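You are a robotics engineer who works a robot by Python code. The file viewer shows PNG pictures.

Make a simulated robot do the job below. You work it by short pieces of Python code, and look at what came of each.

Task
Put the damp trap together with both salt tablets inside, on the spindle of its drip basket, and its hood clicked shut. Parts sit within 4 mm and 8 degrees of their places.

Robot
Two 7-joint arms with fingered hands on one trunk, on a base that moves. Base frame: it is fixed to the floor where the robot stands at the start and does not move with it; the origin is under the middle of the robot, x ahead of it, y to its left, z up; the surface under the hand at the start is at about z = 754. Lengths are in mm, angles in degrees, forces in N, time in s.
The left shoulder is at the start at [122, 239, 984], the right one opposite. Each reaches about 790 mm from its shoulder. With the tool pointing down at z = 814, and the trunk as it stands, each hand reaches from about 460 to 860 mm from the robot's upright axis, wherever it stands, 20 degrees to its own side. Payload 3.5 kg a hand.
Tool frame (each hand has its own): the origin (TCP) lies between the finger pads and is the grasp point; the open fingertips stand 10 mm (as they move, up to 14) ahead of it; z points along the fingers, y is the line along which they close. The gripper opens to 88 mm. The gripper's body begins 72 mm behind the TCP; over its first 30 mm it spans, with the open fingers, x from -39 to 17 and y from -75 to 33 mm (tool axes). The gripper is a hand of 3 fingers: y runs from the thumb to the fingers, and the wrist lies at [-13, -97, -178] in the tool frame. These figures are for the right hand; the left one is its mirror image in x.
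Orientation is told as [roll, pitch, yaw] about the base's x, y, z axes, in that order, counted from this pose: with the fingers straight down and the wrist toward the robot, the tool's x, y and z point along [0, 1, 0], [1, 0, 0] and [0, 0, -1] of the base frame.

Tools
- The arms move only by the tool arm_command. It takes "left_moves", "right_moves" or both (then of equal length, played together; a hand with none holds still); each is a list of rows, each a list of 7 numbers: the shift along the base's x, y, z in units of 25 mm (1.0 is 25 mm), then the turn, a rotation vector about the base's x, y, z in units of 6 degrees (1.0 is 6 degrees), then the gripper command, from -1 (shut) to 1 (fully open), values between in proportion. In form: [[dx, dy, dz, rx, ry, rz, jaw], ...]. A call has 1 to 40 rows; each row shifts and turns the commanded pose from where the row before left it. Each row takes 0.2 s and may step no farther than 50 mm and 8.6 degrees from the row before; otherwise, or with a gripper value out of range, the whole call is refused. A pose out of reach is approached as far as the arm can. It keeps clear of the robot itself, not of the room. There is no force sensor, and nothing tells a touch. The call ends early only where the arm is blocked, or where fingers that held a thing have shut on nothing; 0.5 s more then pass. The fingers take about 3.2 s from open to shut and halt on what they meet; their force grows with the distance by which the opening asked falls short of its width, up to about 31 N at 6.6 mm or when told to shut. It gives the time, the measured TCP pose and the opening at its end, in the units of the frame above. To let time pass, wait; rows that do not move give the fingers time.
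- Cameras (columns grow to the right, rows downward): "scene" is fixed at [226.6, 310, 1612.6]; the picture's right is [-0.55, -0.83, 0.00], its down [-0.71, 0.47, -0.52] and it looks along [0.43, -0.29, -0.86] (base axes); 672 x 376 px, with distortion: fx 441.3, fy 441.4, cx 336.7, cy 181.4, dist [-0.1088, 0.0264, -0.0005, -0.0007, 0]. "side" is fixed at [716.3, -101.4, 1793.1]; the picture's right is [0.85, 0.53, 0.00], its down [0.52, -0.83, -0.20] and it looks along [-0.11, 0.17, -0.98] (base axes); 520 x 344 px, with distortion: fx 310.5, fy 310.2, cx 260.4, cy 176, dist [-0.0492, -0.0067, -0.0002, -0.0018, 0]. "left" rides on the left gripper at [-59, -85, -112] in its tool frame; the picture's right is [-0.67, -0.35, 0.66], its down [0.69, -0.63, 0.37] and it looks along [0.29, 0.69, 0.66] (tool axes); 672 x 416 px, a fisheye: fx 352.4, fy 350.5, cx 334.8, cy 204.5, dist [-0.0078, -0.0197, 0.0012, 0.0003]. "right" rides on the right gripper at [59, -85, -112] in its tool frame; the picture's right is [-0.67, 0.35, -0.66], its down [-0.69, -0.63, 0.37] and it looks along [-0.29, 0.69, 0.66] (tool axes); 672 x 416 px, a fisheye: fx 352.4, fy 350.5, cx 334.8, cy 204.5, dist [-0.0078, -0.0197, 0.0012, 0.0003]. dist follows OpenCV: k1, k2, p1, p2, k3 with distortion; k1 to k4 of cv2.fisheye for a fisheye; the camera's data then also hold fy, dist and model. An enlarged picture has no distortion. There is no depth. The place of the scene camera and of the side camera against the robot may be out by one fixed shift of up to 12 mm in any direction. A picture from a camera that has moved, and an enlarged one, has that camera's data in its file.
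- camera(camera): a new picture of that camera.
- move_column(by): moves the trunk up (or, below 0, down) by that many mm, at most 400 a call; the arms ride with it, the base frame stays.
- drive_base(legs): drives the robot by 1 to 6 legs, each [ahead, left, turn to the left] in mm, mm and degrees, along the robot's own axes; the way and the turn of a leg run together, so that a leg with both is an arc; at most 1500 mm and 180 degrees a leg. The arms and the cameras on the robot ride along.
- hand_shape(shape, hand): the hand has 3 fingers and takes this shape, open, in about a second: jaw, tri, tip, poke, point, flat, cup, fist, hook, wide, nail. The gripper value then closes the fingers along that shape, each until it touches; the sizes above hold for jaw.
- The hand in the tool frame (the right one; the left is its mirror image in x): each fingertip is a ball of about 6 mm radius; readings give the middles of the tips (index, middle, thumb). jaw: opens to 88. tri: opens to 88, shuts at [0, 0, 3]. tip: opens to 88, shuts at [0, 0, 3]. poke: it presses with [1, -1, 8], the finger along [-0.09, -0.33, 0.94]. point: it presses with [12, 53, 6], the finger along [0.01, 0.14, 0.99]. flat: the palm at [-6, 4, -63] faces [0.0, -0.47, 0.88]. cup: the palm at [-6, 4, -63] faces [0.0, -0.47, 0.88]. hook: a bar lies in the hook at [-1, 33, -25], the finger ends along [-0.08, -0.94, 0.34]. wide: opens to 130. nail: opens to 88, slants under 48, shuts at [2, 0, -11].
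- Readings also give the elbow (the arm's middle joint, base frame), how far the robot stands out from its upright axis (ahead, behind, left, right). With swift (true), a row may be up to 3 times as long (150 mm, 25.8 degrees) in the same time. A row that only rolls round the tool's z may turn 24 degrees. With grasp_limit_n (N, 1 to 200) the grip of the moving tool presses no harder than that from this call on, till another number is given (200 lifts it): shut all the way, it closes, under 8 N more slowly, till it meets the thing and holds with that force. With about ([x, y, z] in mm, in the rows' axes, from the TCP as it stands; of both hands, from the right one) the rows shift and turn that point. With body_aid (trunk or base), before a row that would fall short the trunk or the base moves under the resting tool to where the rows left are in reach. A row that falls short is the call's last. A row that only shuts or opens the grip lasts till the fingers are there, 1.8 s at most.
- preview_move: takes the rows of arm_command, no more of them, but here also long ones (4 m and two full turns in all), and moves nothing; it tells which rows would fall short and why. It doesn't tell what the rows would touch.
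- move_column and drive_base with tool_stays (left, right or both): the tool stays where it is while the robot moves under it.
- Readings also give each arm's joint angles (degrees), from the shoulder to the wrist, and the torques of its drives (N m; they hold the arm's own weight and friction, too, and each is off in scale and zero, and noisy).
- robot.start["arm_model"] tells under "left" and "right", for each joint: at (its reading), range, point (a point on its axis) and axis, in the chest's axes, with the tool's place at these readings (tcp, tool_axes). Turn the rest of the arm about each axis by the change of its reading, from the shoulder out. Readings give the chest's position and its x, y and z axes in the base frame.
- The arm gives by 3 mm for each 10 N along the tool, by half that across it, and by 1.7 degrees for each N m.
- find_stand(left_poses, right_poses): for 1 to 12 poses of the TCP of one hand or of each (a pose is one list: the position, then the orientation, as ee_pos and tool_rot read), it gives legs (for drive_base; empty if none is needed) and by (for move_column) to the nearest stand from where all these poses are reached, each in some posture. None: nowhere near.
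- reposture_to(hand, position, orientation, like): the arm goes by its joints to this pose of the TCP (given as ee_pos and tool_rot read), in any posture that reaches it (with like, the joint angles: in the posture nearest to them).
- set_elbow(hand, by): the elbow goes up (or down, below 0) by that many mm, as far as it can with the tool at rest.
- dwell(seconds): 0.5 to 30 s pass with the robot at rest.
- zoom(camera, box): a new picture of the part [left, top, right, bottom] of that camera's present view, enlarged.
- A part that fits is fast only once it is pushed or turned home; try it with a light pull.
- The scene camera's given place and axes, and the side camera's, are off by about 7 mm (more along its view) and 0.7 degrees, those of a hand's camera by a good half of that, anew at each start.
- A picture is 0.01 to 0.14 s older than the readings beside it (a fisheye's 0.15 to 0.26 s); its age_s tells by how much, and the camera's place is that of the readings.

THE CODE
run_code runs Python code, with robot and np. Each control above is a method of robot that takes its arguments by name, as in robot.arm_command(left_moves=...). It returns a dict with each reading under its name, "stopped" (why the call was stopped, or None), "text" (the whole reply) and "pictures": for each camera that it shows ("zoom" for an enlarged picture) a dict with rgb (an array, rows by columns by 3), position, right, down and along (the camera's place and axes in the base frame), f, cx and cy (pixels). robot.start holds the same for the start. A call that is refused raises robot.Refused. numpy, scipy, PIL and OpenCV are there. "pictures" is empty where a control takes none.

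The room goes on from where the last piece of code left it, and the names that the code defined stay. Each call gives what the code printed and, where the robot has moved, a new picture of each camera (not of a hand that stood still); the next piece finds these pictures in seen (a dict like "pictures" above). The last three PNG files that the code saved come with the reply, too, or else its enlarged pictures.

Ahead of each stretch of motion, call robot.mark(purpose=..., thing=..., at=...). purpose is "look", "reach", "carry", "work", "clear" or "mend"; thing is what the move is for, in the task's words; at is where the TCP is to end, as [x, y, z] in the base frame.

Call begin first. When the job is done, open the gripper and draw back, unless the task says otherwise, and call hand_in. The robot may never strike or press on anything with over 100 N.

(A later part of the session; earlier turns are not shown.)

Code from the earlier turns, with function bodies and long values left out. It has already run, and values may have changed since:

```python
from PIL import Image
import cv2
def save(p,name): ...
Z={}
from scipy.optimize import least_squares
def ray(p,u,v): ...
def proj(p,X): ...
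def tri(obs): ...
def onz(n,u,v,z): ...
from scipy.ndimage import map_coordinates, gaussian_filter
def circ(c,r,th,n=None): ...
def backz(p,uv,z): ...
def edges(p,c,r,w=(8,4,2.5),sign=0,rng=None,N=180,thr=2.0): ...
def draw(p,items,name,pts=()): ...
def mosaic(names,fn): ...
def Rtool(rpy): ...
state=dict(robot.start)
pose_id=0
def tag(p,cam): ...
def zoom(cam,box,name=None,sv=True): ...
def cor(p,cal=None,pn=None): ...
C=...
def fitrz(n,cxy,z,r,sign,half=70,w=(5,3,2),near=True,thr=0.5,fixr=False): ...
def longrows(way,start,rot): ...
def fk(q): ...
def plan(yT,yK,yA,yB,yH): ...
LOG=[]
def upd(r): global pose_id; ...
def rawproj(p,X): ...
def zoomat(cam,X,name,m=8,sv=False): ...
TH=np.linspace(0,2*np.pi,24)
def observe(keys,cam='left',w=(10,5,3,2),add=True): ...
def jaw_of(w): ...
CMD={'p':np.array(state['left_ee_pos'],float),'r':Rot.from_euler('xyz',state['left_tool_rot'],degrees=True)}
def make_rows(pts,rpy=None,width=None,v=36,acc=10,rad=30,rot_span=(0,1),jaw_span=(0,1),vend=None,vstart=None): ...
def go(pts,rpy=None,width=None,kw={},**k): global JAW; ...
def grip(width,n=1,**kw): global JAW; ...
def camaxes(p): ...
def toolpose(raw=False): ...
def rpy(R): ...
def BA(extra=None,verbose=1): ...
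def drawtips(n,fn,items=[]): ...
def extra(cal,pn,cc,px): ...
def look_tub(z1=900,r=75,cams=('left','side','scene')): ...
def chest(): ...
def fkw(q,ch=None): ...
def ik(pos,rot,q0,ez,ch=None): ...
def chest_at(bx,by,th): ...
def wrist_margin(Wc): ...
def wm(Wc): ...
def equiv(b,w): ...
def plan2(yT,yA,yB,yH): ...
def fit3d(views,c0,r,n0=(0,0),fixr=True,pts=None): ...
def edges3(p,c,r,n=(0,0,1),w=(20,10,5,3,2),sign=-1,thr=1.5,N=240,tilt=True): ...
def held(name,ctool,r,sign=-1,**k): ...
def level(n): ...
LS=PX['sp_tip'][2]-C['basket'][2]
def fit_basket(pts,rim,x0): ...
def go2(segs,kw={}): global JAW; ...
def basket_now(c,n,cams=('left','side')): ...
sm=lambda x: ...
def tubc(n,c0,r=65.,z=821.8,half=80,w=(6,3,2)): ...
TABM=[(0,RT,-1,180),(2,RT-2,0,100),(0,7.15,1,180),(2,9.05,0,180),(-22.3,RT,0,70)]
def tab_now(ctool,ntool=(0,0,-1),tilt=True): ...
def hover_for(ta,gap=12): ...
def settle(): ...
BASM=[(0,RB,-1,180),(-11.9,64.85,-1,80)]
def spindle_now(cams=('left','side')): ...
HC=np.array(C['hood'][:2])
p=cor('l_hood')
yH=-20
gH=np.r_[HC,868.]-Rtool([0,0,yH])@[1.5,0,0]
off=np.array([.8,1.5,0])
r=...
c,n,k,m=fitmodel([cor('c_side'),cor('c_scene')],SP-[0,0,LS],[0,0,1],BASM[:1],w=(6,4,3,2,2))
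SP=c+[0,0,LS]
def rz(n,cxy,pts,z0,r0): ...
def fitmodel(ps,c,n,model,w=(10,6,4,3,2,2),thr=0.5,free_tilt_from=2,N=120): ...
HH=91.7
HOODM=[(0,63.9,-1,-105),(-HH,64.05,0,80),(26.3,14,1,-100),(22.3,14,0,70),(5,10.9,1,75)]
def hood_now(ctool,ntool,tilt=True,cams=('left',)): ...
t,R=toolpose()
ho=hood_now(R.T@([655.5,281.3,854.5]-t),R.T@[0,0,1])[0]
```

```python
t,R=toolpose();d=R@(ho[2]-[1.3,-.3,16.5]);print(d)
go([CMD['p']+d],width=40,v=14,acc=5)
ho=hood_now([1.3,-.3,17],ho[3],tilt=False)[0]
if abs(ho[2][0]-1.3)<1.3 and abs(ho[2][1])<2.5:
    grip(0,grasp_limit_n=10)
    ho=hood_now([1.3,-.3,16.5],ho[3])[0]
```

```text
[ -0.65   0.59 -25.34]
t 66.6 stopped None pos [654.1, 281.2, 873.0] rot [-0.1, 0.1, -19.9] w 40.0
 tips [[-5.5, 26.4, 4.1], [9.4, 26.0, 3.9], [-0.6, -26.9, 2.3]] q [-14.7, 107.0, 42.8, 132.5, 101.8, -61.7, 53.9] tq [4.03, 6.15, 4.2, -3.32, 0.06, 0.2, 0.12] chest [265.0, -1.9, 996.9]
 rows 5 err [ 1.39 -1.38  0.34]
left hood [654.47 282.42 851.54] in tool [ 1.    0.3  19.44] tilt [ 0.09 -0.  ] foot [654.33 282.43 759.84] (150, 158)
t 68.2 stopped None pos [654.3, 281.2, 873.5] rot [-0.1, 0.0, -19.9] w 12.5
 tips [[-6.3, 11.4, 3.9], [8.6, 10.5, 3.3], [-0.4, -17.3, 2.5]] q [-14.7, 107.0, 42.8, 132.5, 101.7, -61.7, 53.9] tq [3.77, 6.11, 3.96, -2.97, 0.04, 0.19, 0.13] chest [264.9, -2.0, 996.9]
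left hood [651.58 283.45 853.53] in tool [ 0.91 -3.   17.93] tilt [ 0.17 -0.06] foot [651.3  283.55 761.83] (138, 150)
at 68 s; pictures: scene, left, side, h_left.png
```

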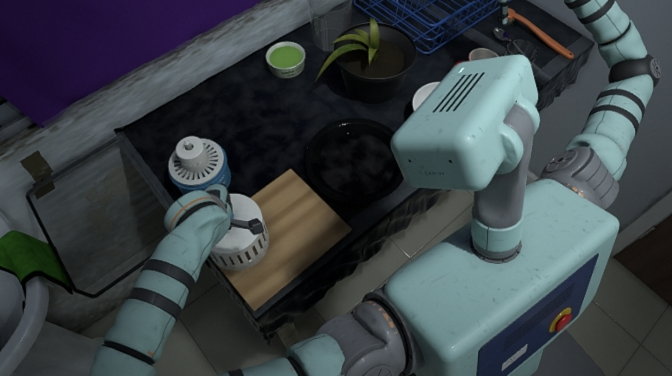

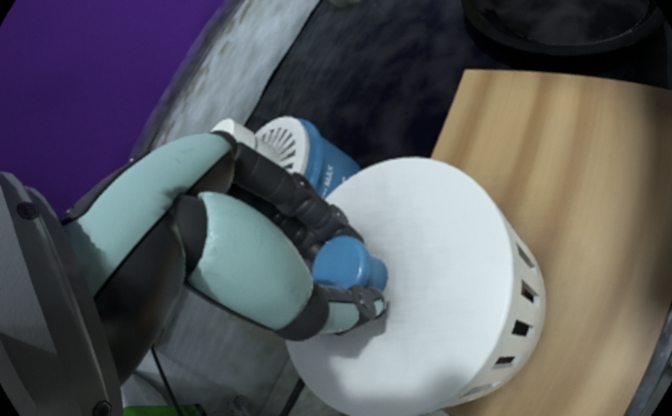

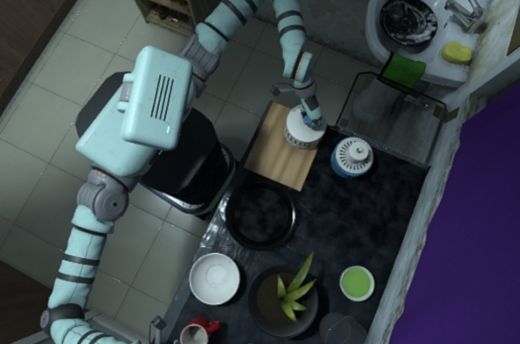

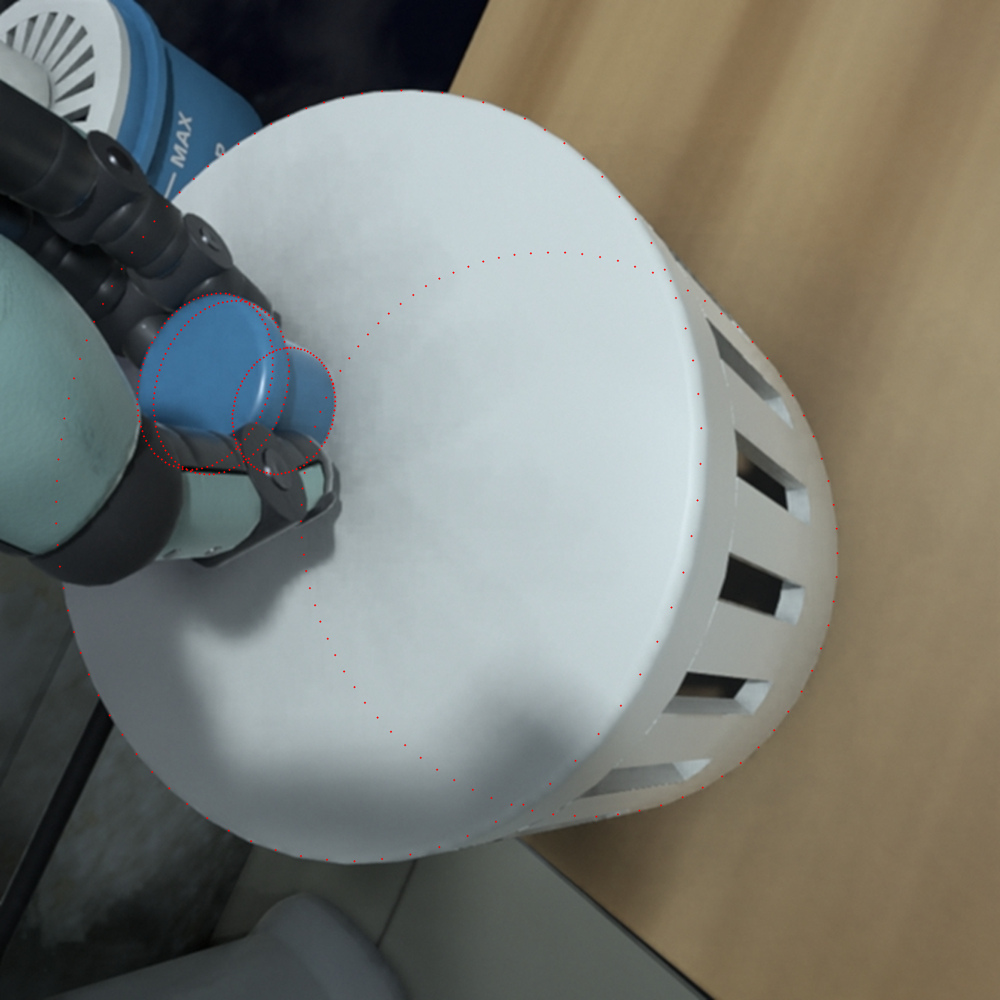

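```python
robot.mark(purpose='carry',thing='hood',at=[838,277,932])
r=go([CMD['p']+[0,0,40],CMD['p']+[16,0,105]],v=22,acc=5,rad=30,vend=4)
if r: ho=hood_now(ho[2],ho[3])[0]
```

```text
t 70.5 stopped None pos [668.2, 280.6, 976.8] rot [0.0, 0.1, -19.9] w 12.1
 tips [[-4.9, 11.3, 4.4], [8.6, 10.5, 3.3], [-0.6, -18.5, 3.3]] q [-5.4, 112.1, 51.2, 120.7, 124.9, -77.2, 50.4] tq [4.77, 7.12, 4.32, -4.25, -0.04, 0.29, 0.14] chest [265.1, -2.1, 996.9]
 rows 10 err [-0.51 -1.98 -0.86]
left hood [665.84 282.91 959.21] in tool [ 0.63 -3.27 17.77] tilt [ 2.88 -1.23] foot [661.23 284.87 867.65] (135, 145)
at 71 s; pictures: scene, left, side, h_left.png
```

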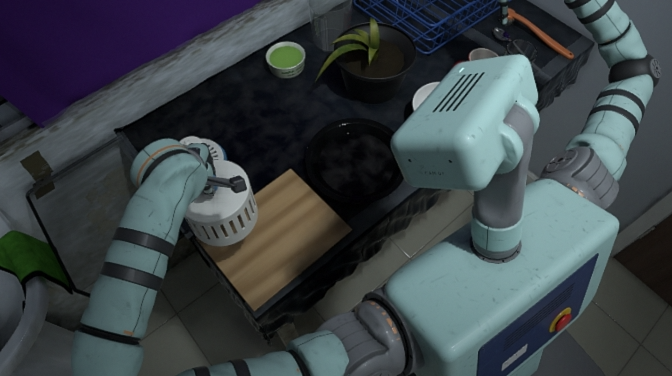

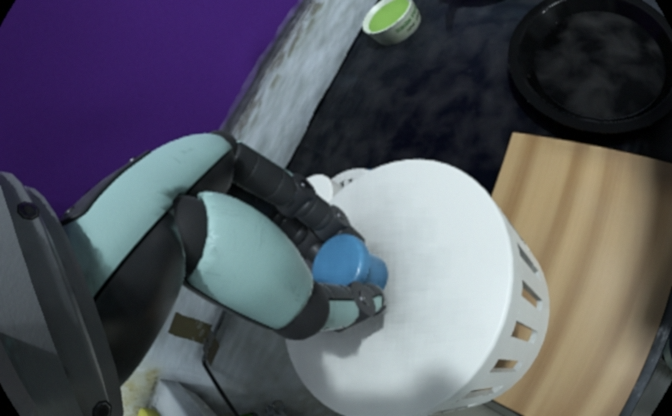

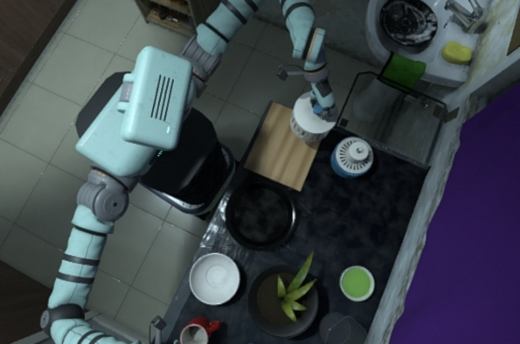

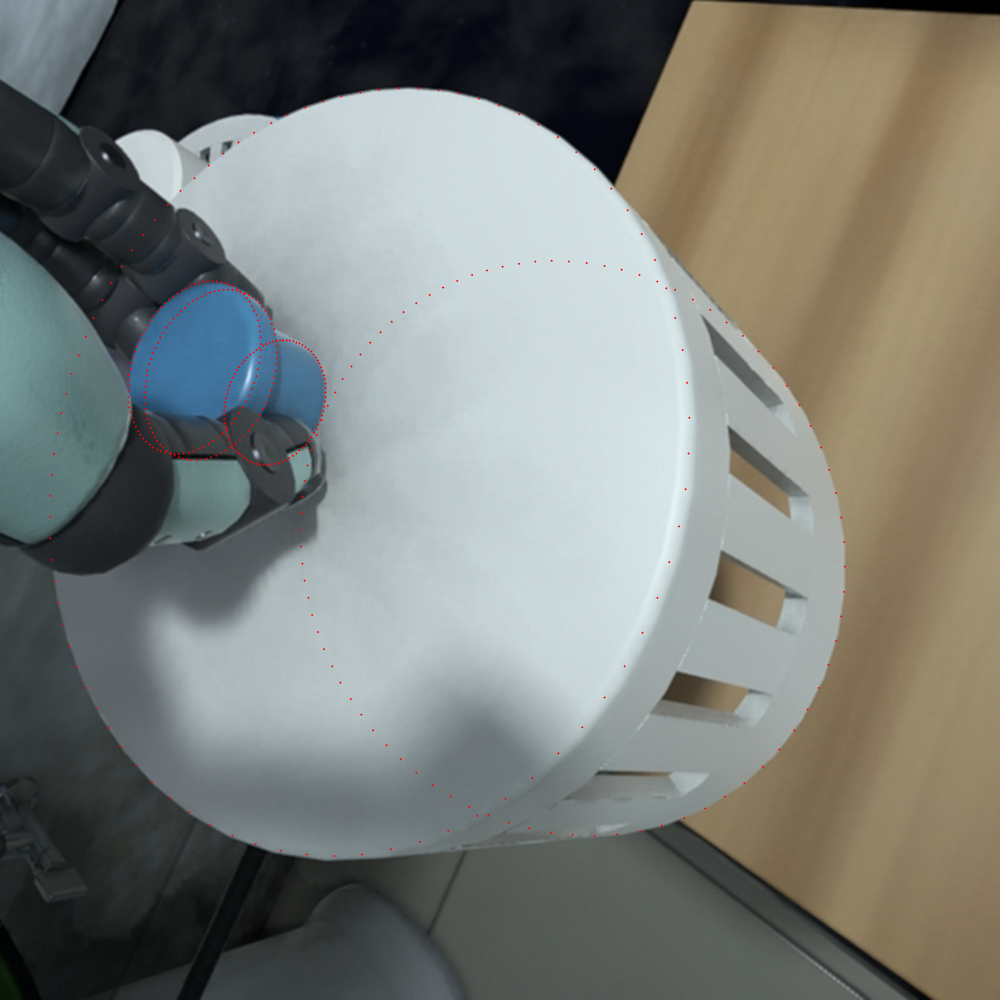

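```python
TUB=np.array([835.2,279.2])
t,R=toolpose();L=level(ho[1]);Rn=L.as_matrix()@R;foot_t=ho[2]-HH*ho[3]
h=np.r_[TUB,846.]-Rn@foot_t;off=np.array([-.5,1.0,.6]);print(h,rpy(Rn))
r=go([[712,280,1032],np.r_[h[:2],1036]+off,h+off],L*CMD['r'],v=20,acc=4,vend=2.5,rad=[35,28],rot_span=(0,.5))
def tub_in(nm):
    try: return tubc(nm,TUB,half=60)
    except Exception as e: return str(e)
if r:
    settle();H3=hood_now(ho[2],ho[3],cams=('left','side','scene'));ho=H3[0]
    for cam in ('side','scene'): print(cam,'tub',tub_in(f'h{pose_id}_{cam}'))
```

```text
[837.17 277.93 955.63] [ -0.36  -3.18 -19.95]
t 74.8 stopped None pos [836.4, 276.9, 955.9] rot [-0.3, -3.3, -20.1] w 12.2
 tips [[-5.6, 10.0, 3.9], [9.2, 8.9, 3.0], [-0.6, -18.5, 3.3]] q [-35.5, 138.7, 58.9, 83.4, 130.9, -52.1, 21.9] tq [9.46, 1.71, 4.45, -4.53, 0.13, 0.4, 0.15] chest [265.2, 0.6, 996.8]
 rows 20 err [-0.27 -2.03 -0.33]
t 75.3 stopped None pos [836.4, 276.8, 955.9] rot [-0.3, -3.3, -20.1] w 12.2
 tips [[-5.6, 10.0, 3.9], [9.2, 8.9, 3.0], [-0.6, -18.5, 3.3]] q [-35.5, 138.7, 59.0, 83.3, 130.9, -52.1, 21.9] tq [9.31, 1.9, 4.7, -4.61, 0.17, 0.37, 0.11] chest [265.2, 0.5, 996.8]
left hood [835.33 278.34 939.75] in tool [ 0.53 -3.5  17.66] tilt [0.17 0.65] foot [835.05 277.3  848.06] (136, 147)
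side hood [833.62 278.63 940.65] in tool [ 0.2  -5.15 16.67] tilt [-0.09  0.76] foot [833.76 277.41 848.96] (139, 172)
scene hood [833.11 279.03 940.48] in tool [ 0.41 -5.77 16.8 ] tilt [0.34 0.45] foot [832.57 278.3  848.79] (137, 169)
side tub (array([835.24, 279.3 ]), np.float64(65.19), 161)
scene tub (array([832.57, 279.32]), np.float64(60.56), 121)
at 75 s; pictures: scene, left, side, h_left.png, h_side.png, h_scene.png
```

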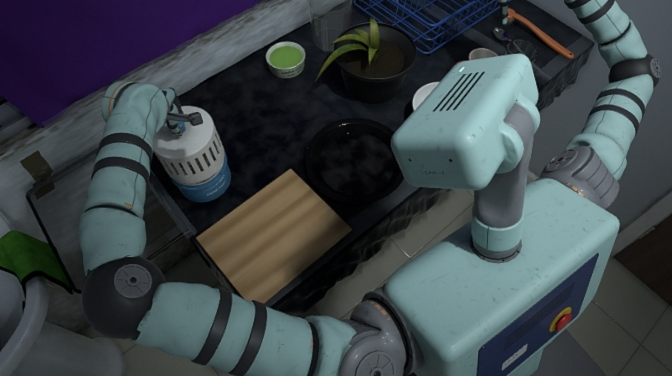

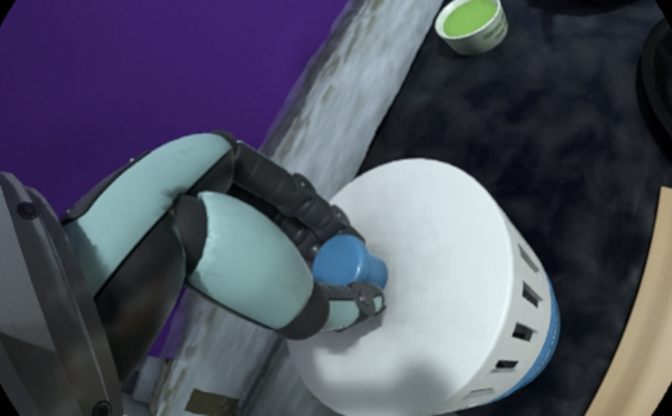

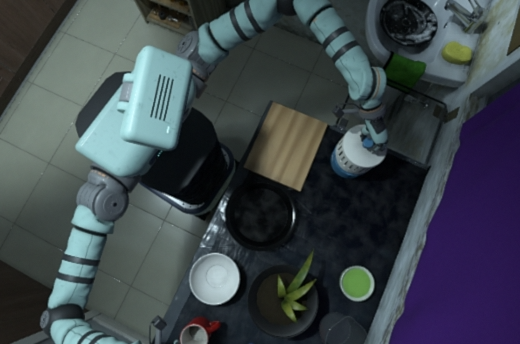

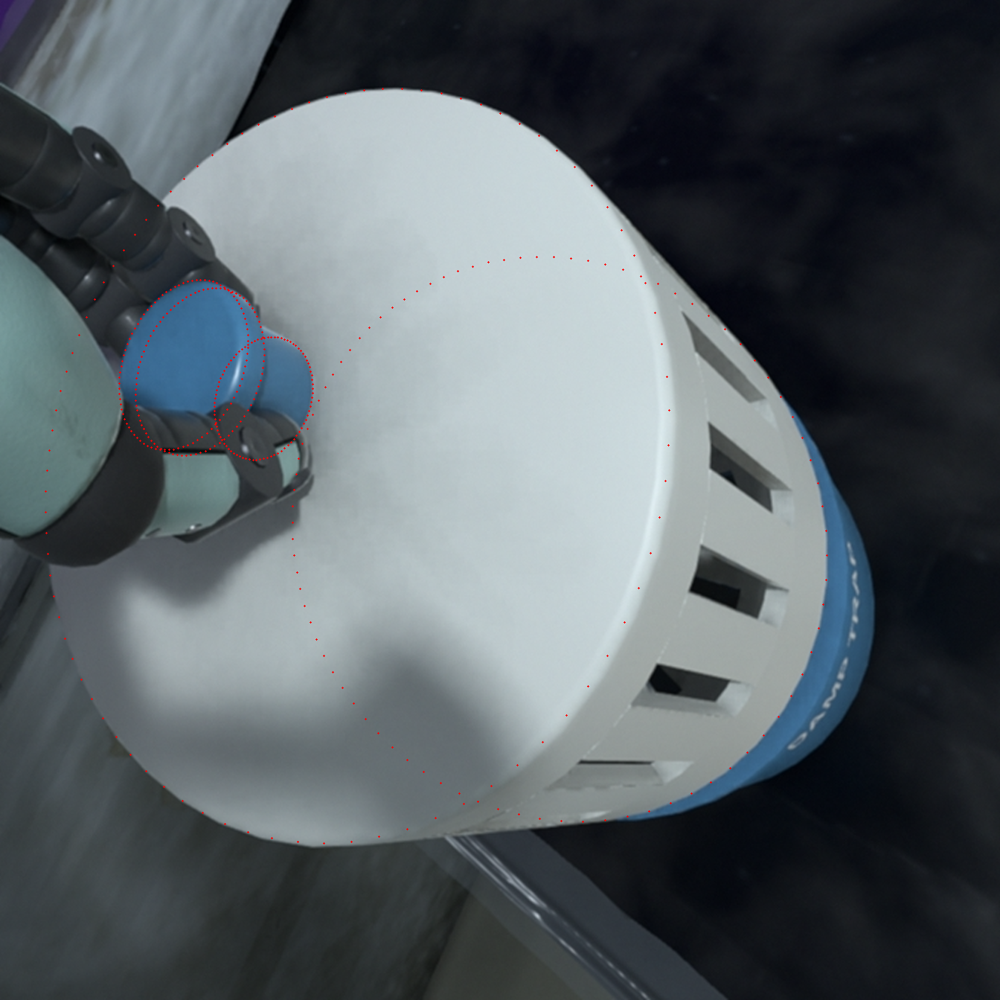

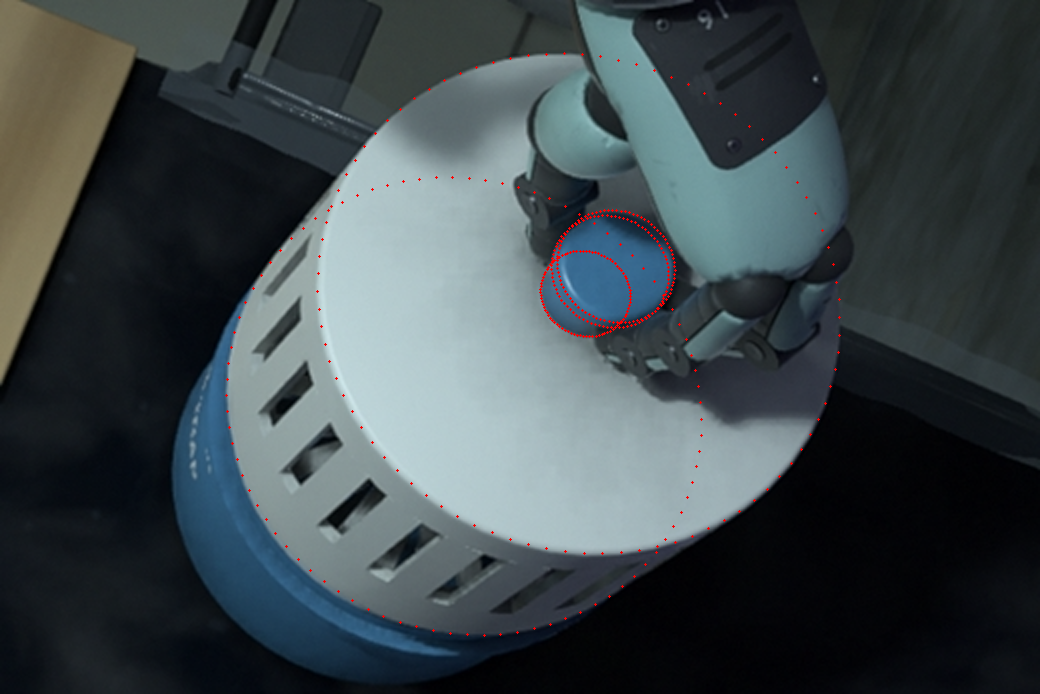

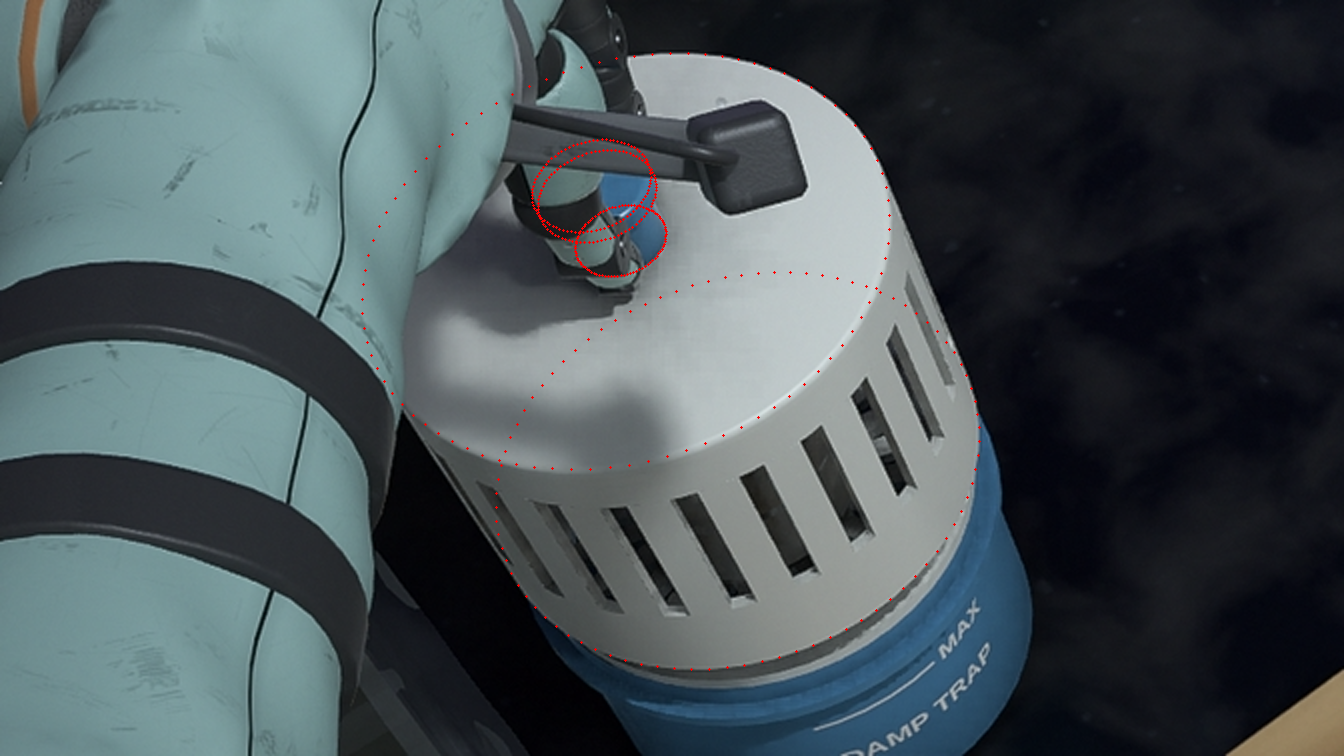

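```python
def hood_ext(c0,n0):
    ps=[]
    for cam in ('side','scene'):
        nm=f'h{pose_id}_{cam}';zoomat(cam,np.vstack([circ([*TUB,z],70,TH) for z in (800,c0[2])]),nm,m=2,sv=False);ps.append(cor(nm));save(Z[nm],f'x_{cam}.png')
    c,n,k,m=fitmodel(ps,c0,n0,HOODM,w=(10,6,4,3,2,2),free_tilt_from=1);print('fixed cams: hood',c,'tilt',np.degrees(n[:2]),'foot',c-HH*n,k,m);return c,n
TQ0=np.mean([l['left_joint torques'] for l in LOG[-2:]],0)
def force():
    t,R,pts,ax=fkw(np.array(state['left_joint angles']));J=np.cross(ax,t-pts)/1000
    F=-np.linalg.lstsq(J,np.array(state['left_joint torques'])-TQ0,rcond=None)[0];print('force on hand ~',F);return F
hc,hn=hood_ext(H3[1][0],H3[1][1])
t,R=toolpose();L=level((hn+ho[1])/2);v_=R@(ho[2]-HH*ho[3]);foot=hc-HH*hn+L.as_matrix()@v_-v_
d=np.array([834.7,279.0,828.])-foot;print(d)
p_=CMD['p']+[d[0],d[1],0]
r=go([p_+[0,0,-4],p_+[0,0,d[2]]],L*CMD['r'],v=3.5,acc=2,vstart=1.2,rad=2,rot_span=(0,.35))
force();hc,hn=hood_ext(np.r_[TUB,828+HH],[0,0,1.]);ho=hood_now(ho[2],ho[3])[0]
```

```text
fixed cams: hood [833.77 279.28 939.24] tilt [0.  0.8] foot [833.76 277.99 847.55] 239 342
[  0.77  -0.38 -19.56]
t 77.1 stopped None pos [837.8, 275.9, 935.6] rot [0.6, -2.7, -20.2] w 12.2
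 tips [[-5.6, 10.0, 3.9], [9.2, 8.9, 3.0], [-0.6, -18.5, 3.3]] q [-36.8, 139.3, 57.5, 84.7, 128.1, -48.8, 22.3] tq [9.18, 1.76, 4.51, -5.06, 0.19, 0.39, 0.09] chest [265.2, 0.5, 996.8]
 rows 8 err [ 0.36 -2.65 -1.07]
force on hand ~ [-1.67 -0.29  0.4 ]
fixed cams: hood [835.18 279.39 918.73] tilt [ 0.33 -0.34] foot [834.65 279.94 827.03] 271 382
left hood [835.09 278.96 917.66] in tool [ 0.51 -3.5  17.63] tilt [ 0.26 -0.35] foot [834.67 279.52 825.97] (127, 146)
at 77 s; pictures: scene, left, side, x_side.png, x_scene.png, h_left.png
```

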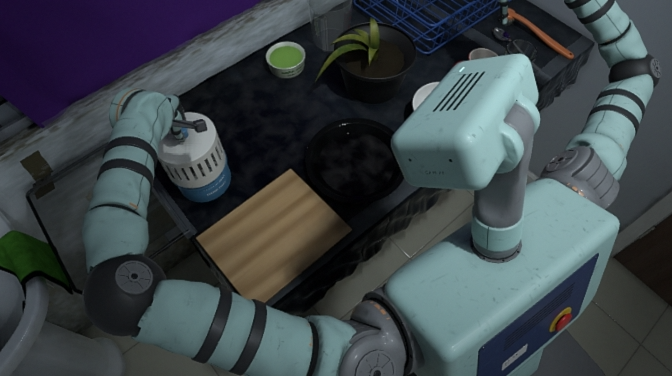

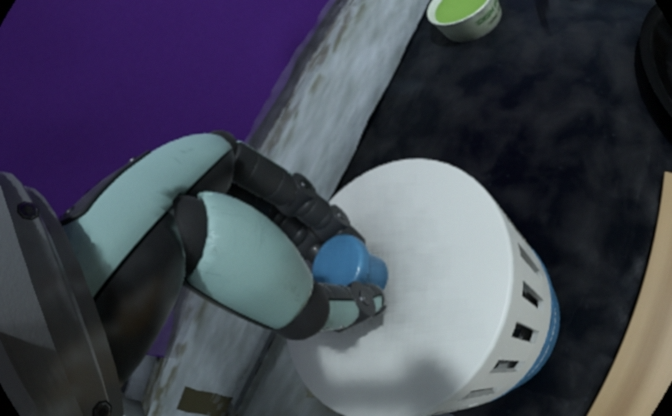

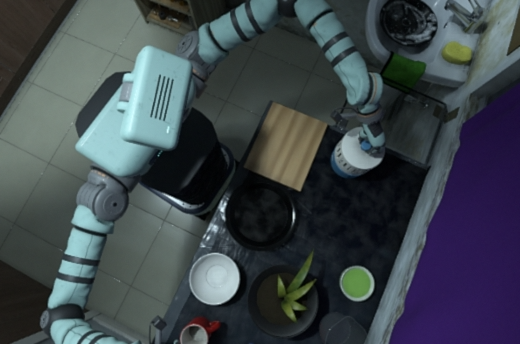

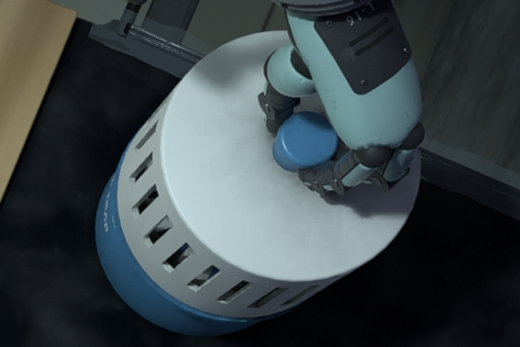

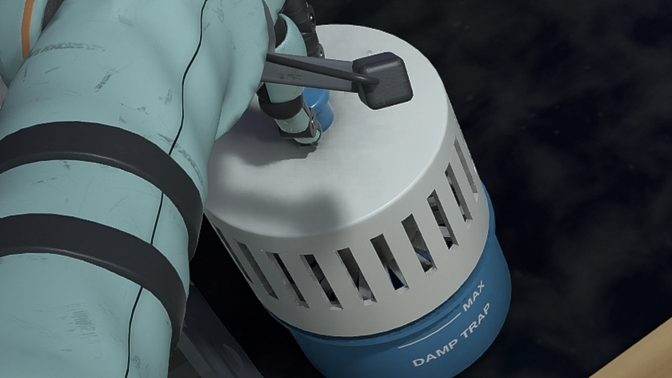

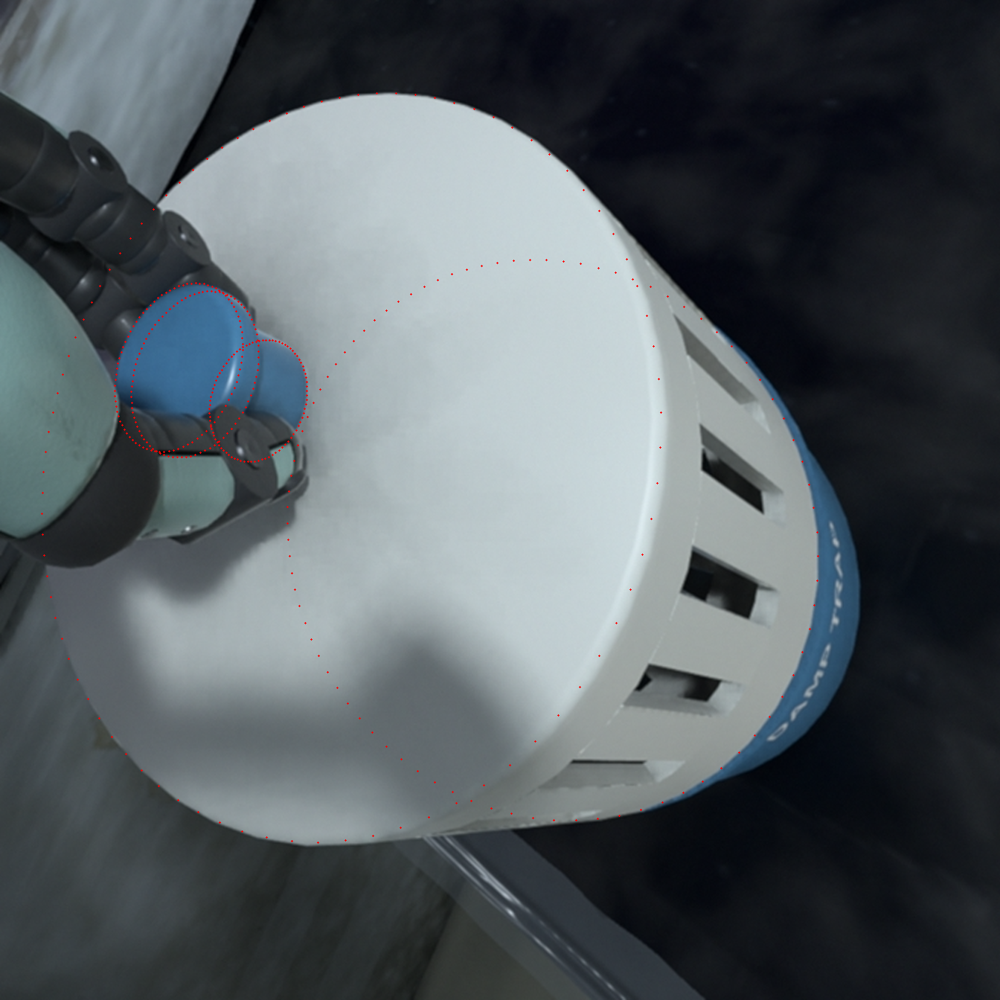

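```python
TQ0=np.mean([l['left_joint torques'] for l in LOG[-3:]],0)
robot.mark(purpose='work',thing='hood',at=[838,276,928])
r=go([CMD['p']+[0,0,-12]],v=2.5,acc=2)
force();hc,hn=hood_ext(np.r_[TUB,823+HH],[0,0,1.]);ho=hood_now(ho[2]-[0,0,1.5],ho[3])[0]
```

```text
t 78.6 stopped None pos [836.2, 277.0, 929.6] rot [0.5, -3.1, -20.1] w 12.5
 tips [[-5.6, 10.0, 3.9], [8.8, 10.1, 3.0], [-0.3, -16.5, 1.5]] q [-37.3, 139.2, 57.0, 85.5, 126.9, -47.2, 22.5] tq [5.2, 3.44, 1.58, -1.32, 0.63, -0.6, 0.11] chest [263.8, -1.4, 996.7]
 rows 6 err [-1.24 -1.55  4.93]
force on hand ~ [3.83 2.2  8.84]
fixed cams: hood [834.82 279.48 912.82] tilt [-0.17  0.43] foot [835.09 278.79 821.12] 234 367
left hood [834.29 278.56 911.73] in tool [ 0.64 -3.32 16.76] tilt [0.1 0.1] foot [834.13 278.41 820.03] (121, 137)
at 79 s; pictures: scene, left, side, x_side.png, x_scene.png, h_left.png
```

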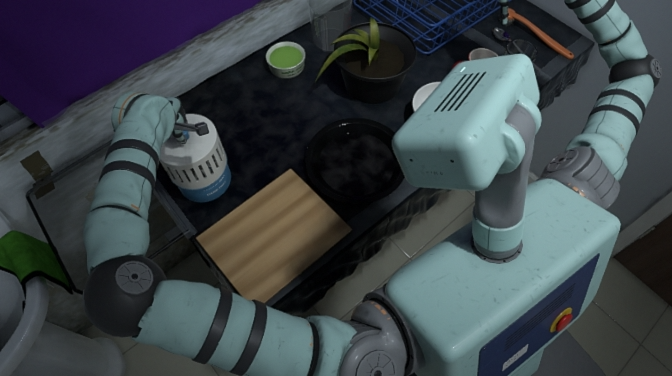

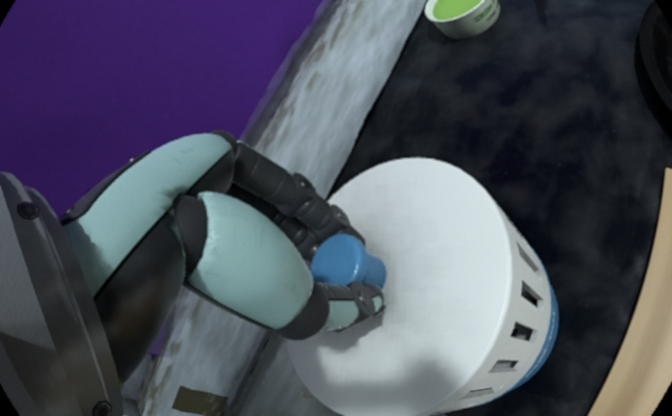

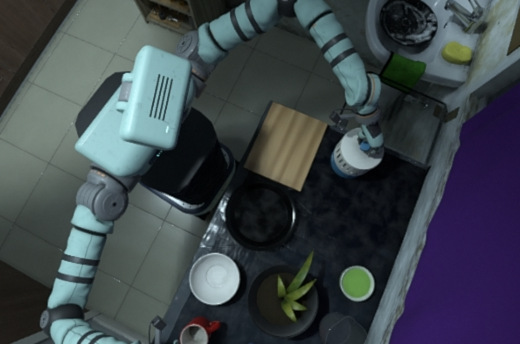

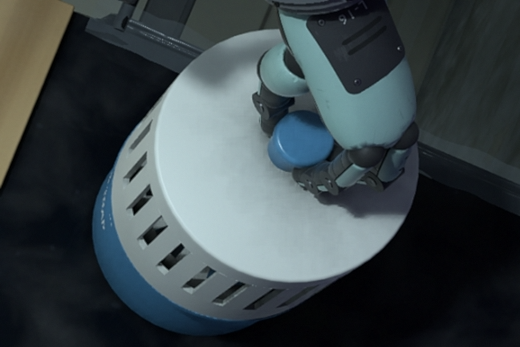

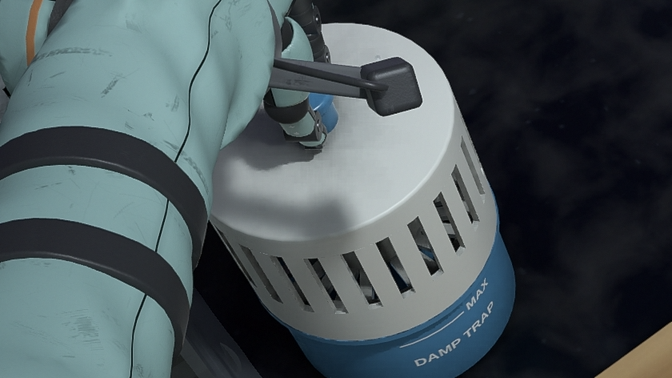

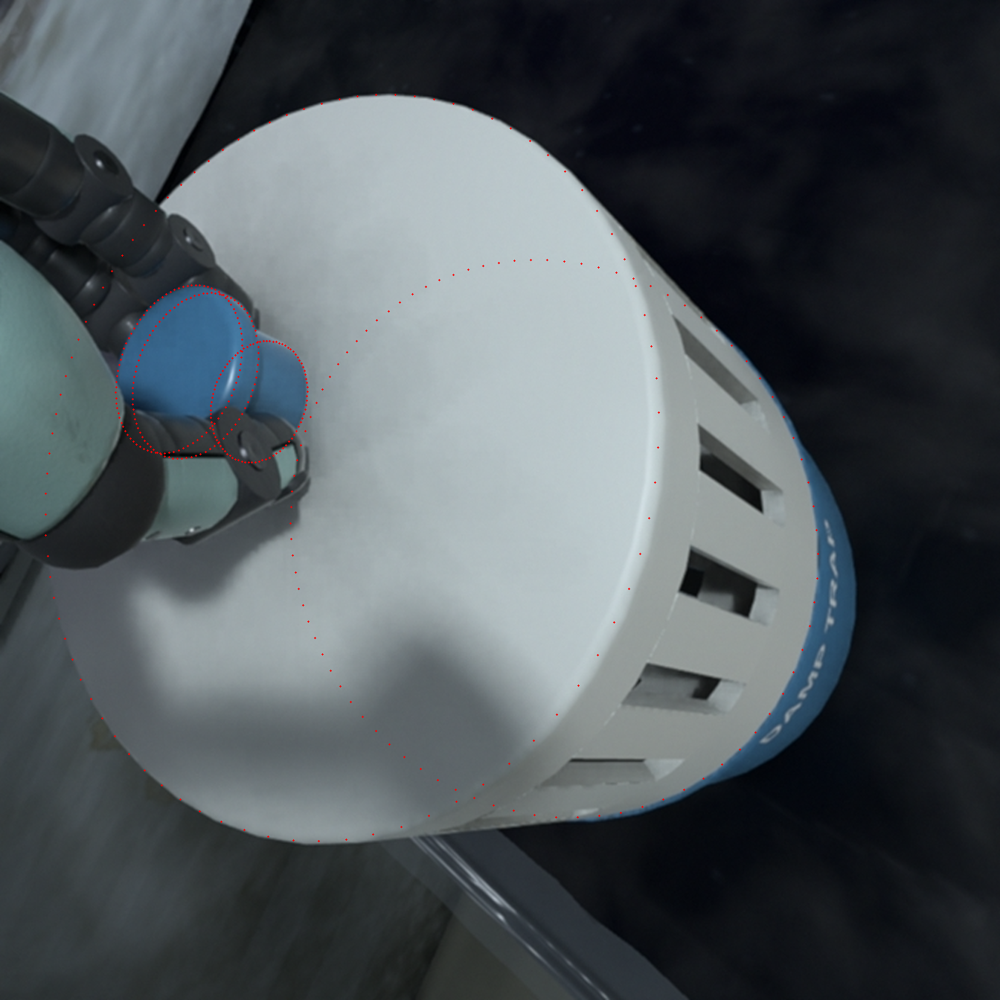

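```python
r=go([CMD['p']+[0.5,0,-9]],v=2.5,acc=2)
force();hc,hn=hood_ext(hc,hn);ho=hood_now(ho[2]-[0,0,1],ho[3])[0]
def tubpic(name):
    return zoom('scene',[165,160,240,210],name)
tubpic('t_press')
```

```text
t 79.9 stopped None pos [835.9, 276.0, 927.8] rot [0.3, -3.1, -20.0] w 13.8
 tips [[-5.6, 10.0, 3.9], [10.8, 10.7, 2.9], [1.5, -16.8, 1.8]] q [-37.9, 139.6, 56.9, 85.2, 127.1, -46.7, 22.2] tq [-1.29, 4.13, -2.94, 1.92, 0.56, -1.35, 0.0] chest [260.7, -2.0, 997.0]
 rows 5 err [-2.04 -2.55 12.13]
force on hand ~ [ 5.23  2.14 21.44]
fixed cams: hood [834.87 278.94 913.15] tilt [0.07 0.09] foot [834.77 278.8  821.45] 214 373
left hood [835.68 277.38 913.02] in tool [ 2.25 -2.41 14.87] tilt [0.13 0.23] foot [835.47 277.01 821.32] (118, 134)
at 80 s; pictures: scene, side, x_scene.png, h_left.png, t_press.png
```

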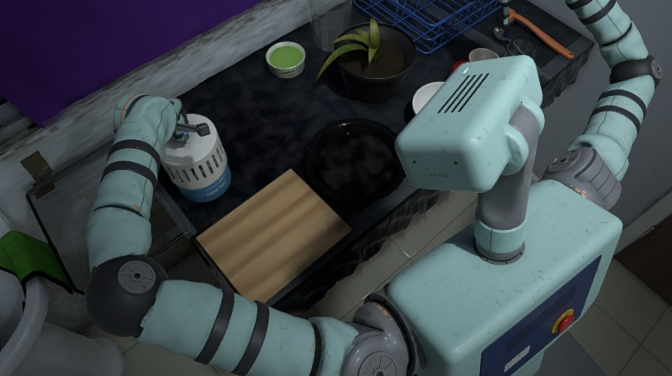

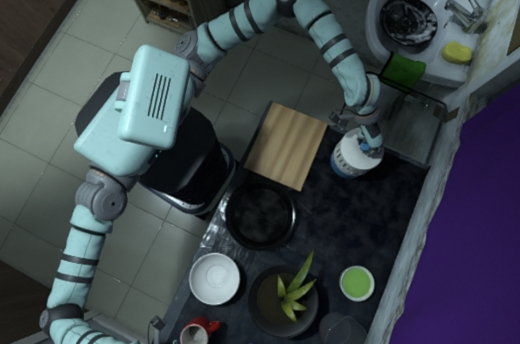

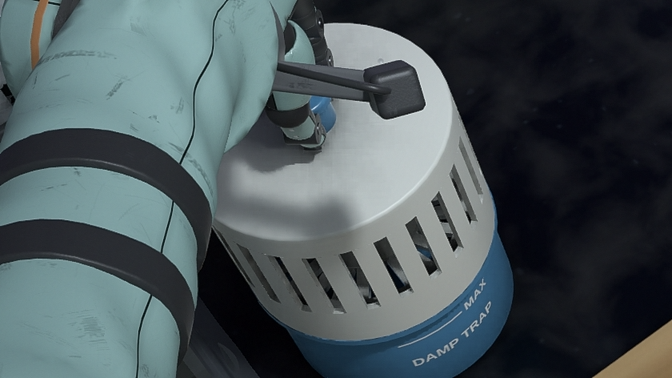

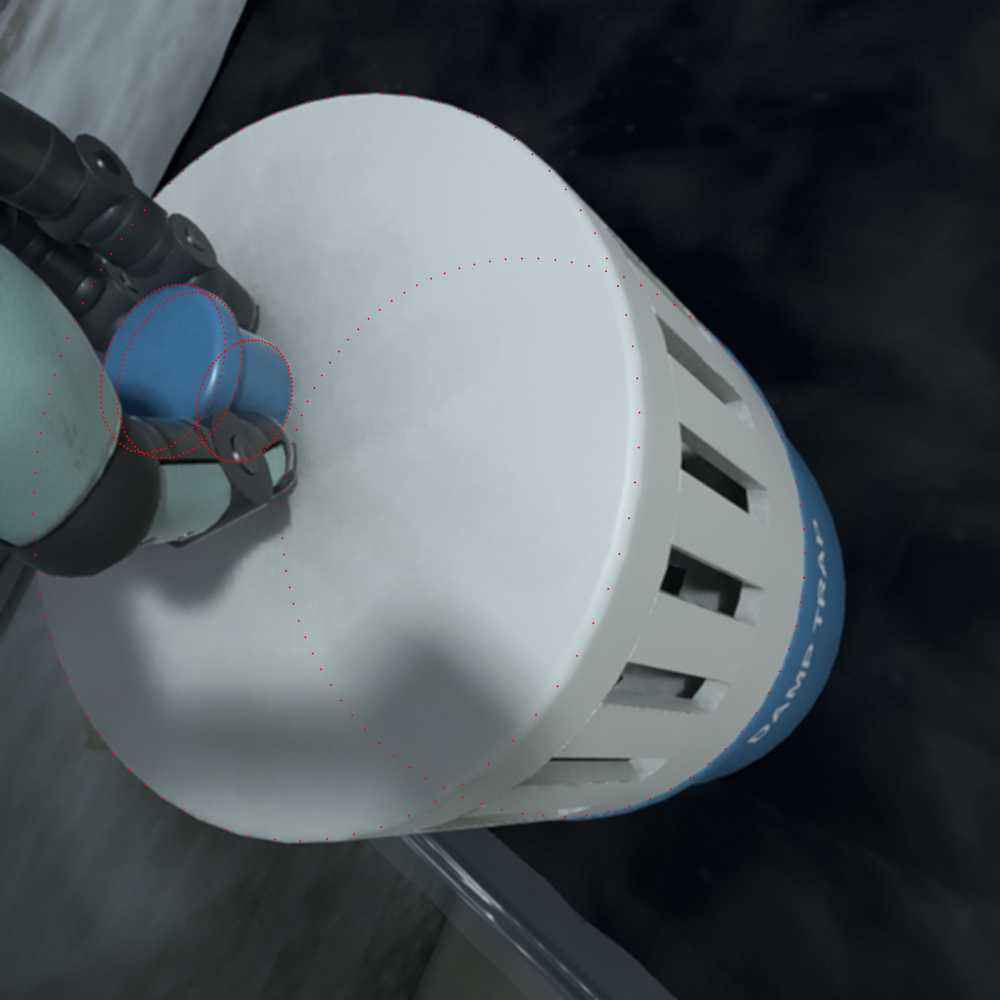

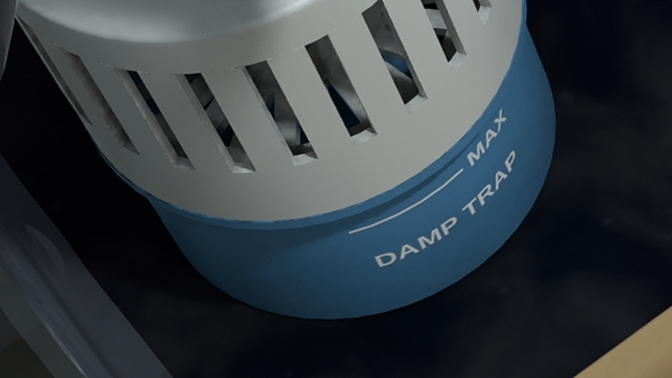

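```python
robot.mark(purpose='work',thing='hood',at=[837,276,934])
r=go([CMD['p']+[-0.7,0,19.5]],v=4,acc=2)
settle();force();hc,hn=hood_ext(hc+[0,0,3],hn);ho=hood_now(ho[2]+[0,0,1],ho[3])[0]
tubpic('t_pull')
def shift(a,b,box):
    A=cv2.cvtColor(np.asarray(Z[a]['rgb']).astype(np.uint8),cv2.COLOR_RGB2GRAY);B=cv2.cvtColor(np.asarray(Z[b]['rgb']).astype(np.uint8),cv2.COLOR_RGB2GRAY)
    x0,y0,x1,y1=box;m=cv2.matchTemplate(B,A[y0:y1,x0:x1],cv2.TM_CCOEFF_NORMED);_,s,_,l=cv2.minMaxLoc(m);return l[0]-x0,l[1]-y0,round(s,2)
print('tub text',shift('t_press','t_pull',(370,215,460,275)),'hood slots',shift('t_press','t_pull',(220,130,390,185)))
```

```text
t 81.7 stopped None pos [837.8, 277.9, 934.7] rot [0.4, -2.9, -20.1] w 12.4
 tips [[-5.6, 10.0, 3.9], [10.8, 10.7, 2.9], [0.0, -17.1, 2.0]] q [-36.3, 139.1, 56.9, 85.4, 127.6, -48.2, 22.6] tq [10.51, 1.74, 5.75, -5.73, 0.15, 0.75, 0.15] chest [265.3, 0.4, 995.7]
 rows 7 err [ 0.56 -0.65 -0.47]
t 82.3 stopped None pos [837.9, 277.8, 934.4] rot [0.3, -2.9, -20.1] w 12.4
 tips [[-5.6, 10.0, 3.9], [10.8, 10.7, 2.9], [0.0, -17.1, 2.0]] q [-36.4, 139.1, 56.9, 85.4, 127.6, -48.2, 22.6] tq [10.53, 1.65, 5.84, -5.67, 0.16, 0.73, 0.15] chest [265.3, 0.4, 995.7]
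force on hand ~ [-1.63  0.19 -2.54]
fixed cams: hood [835.42 280.41 918.02] tilt [0.04 1.09] foot [835.36 278.67 826.34] 229 372
left hood [836.38 279.88 917.64] in tool [ 1.63 -3.08 16.62] tilt [0.04 0.76] foot [836.31 278.67 825.95] (118, 133)
tub text (-1, -12, 0.97) hood slots (-5, -10, 0.97)
at 82 s; pictures: scene, left, side, x_scene.png, h_left.png, t_pull.png
```

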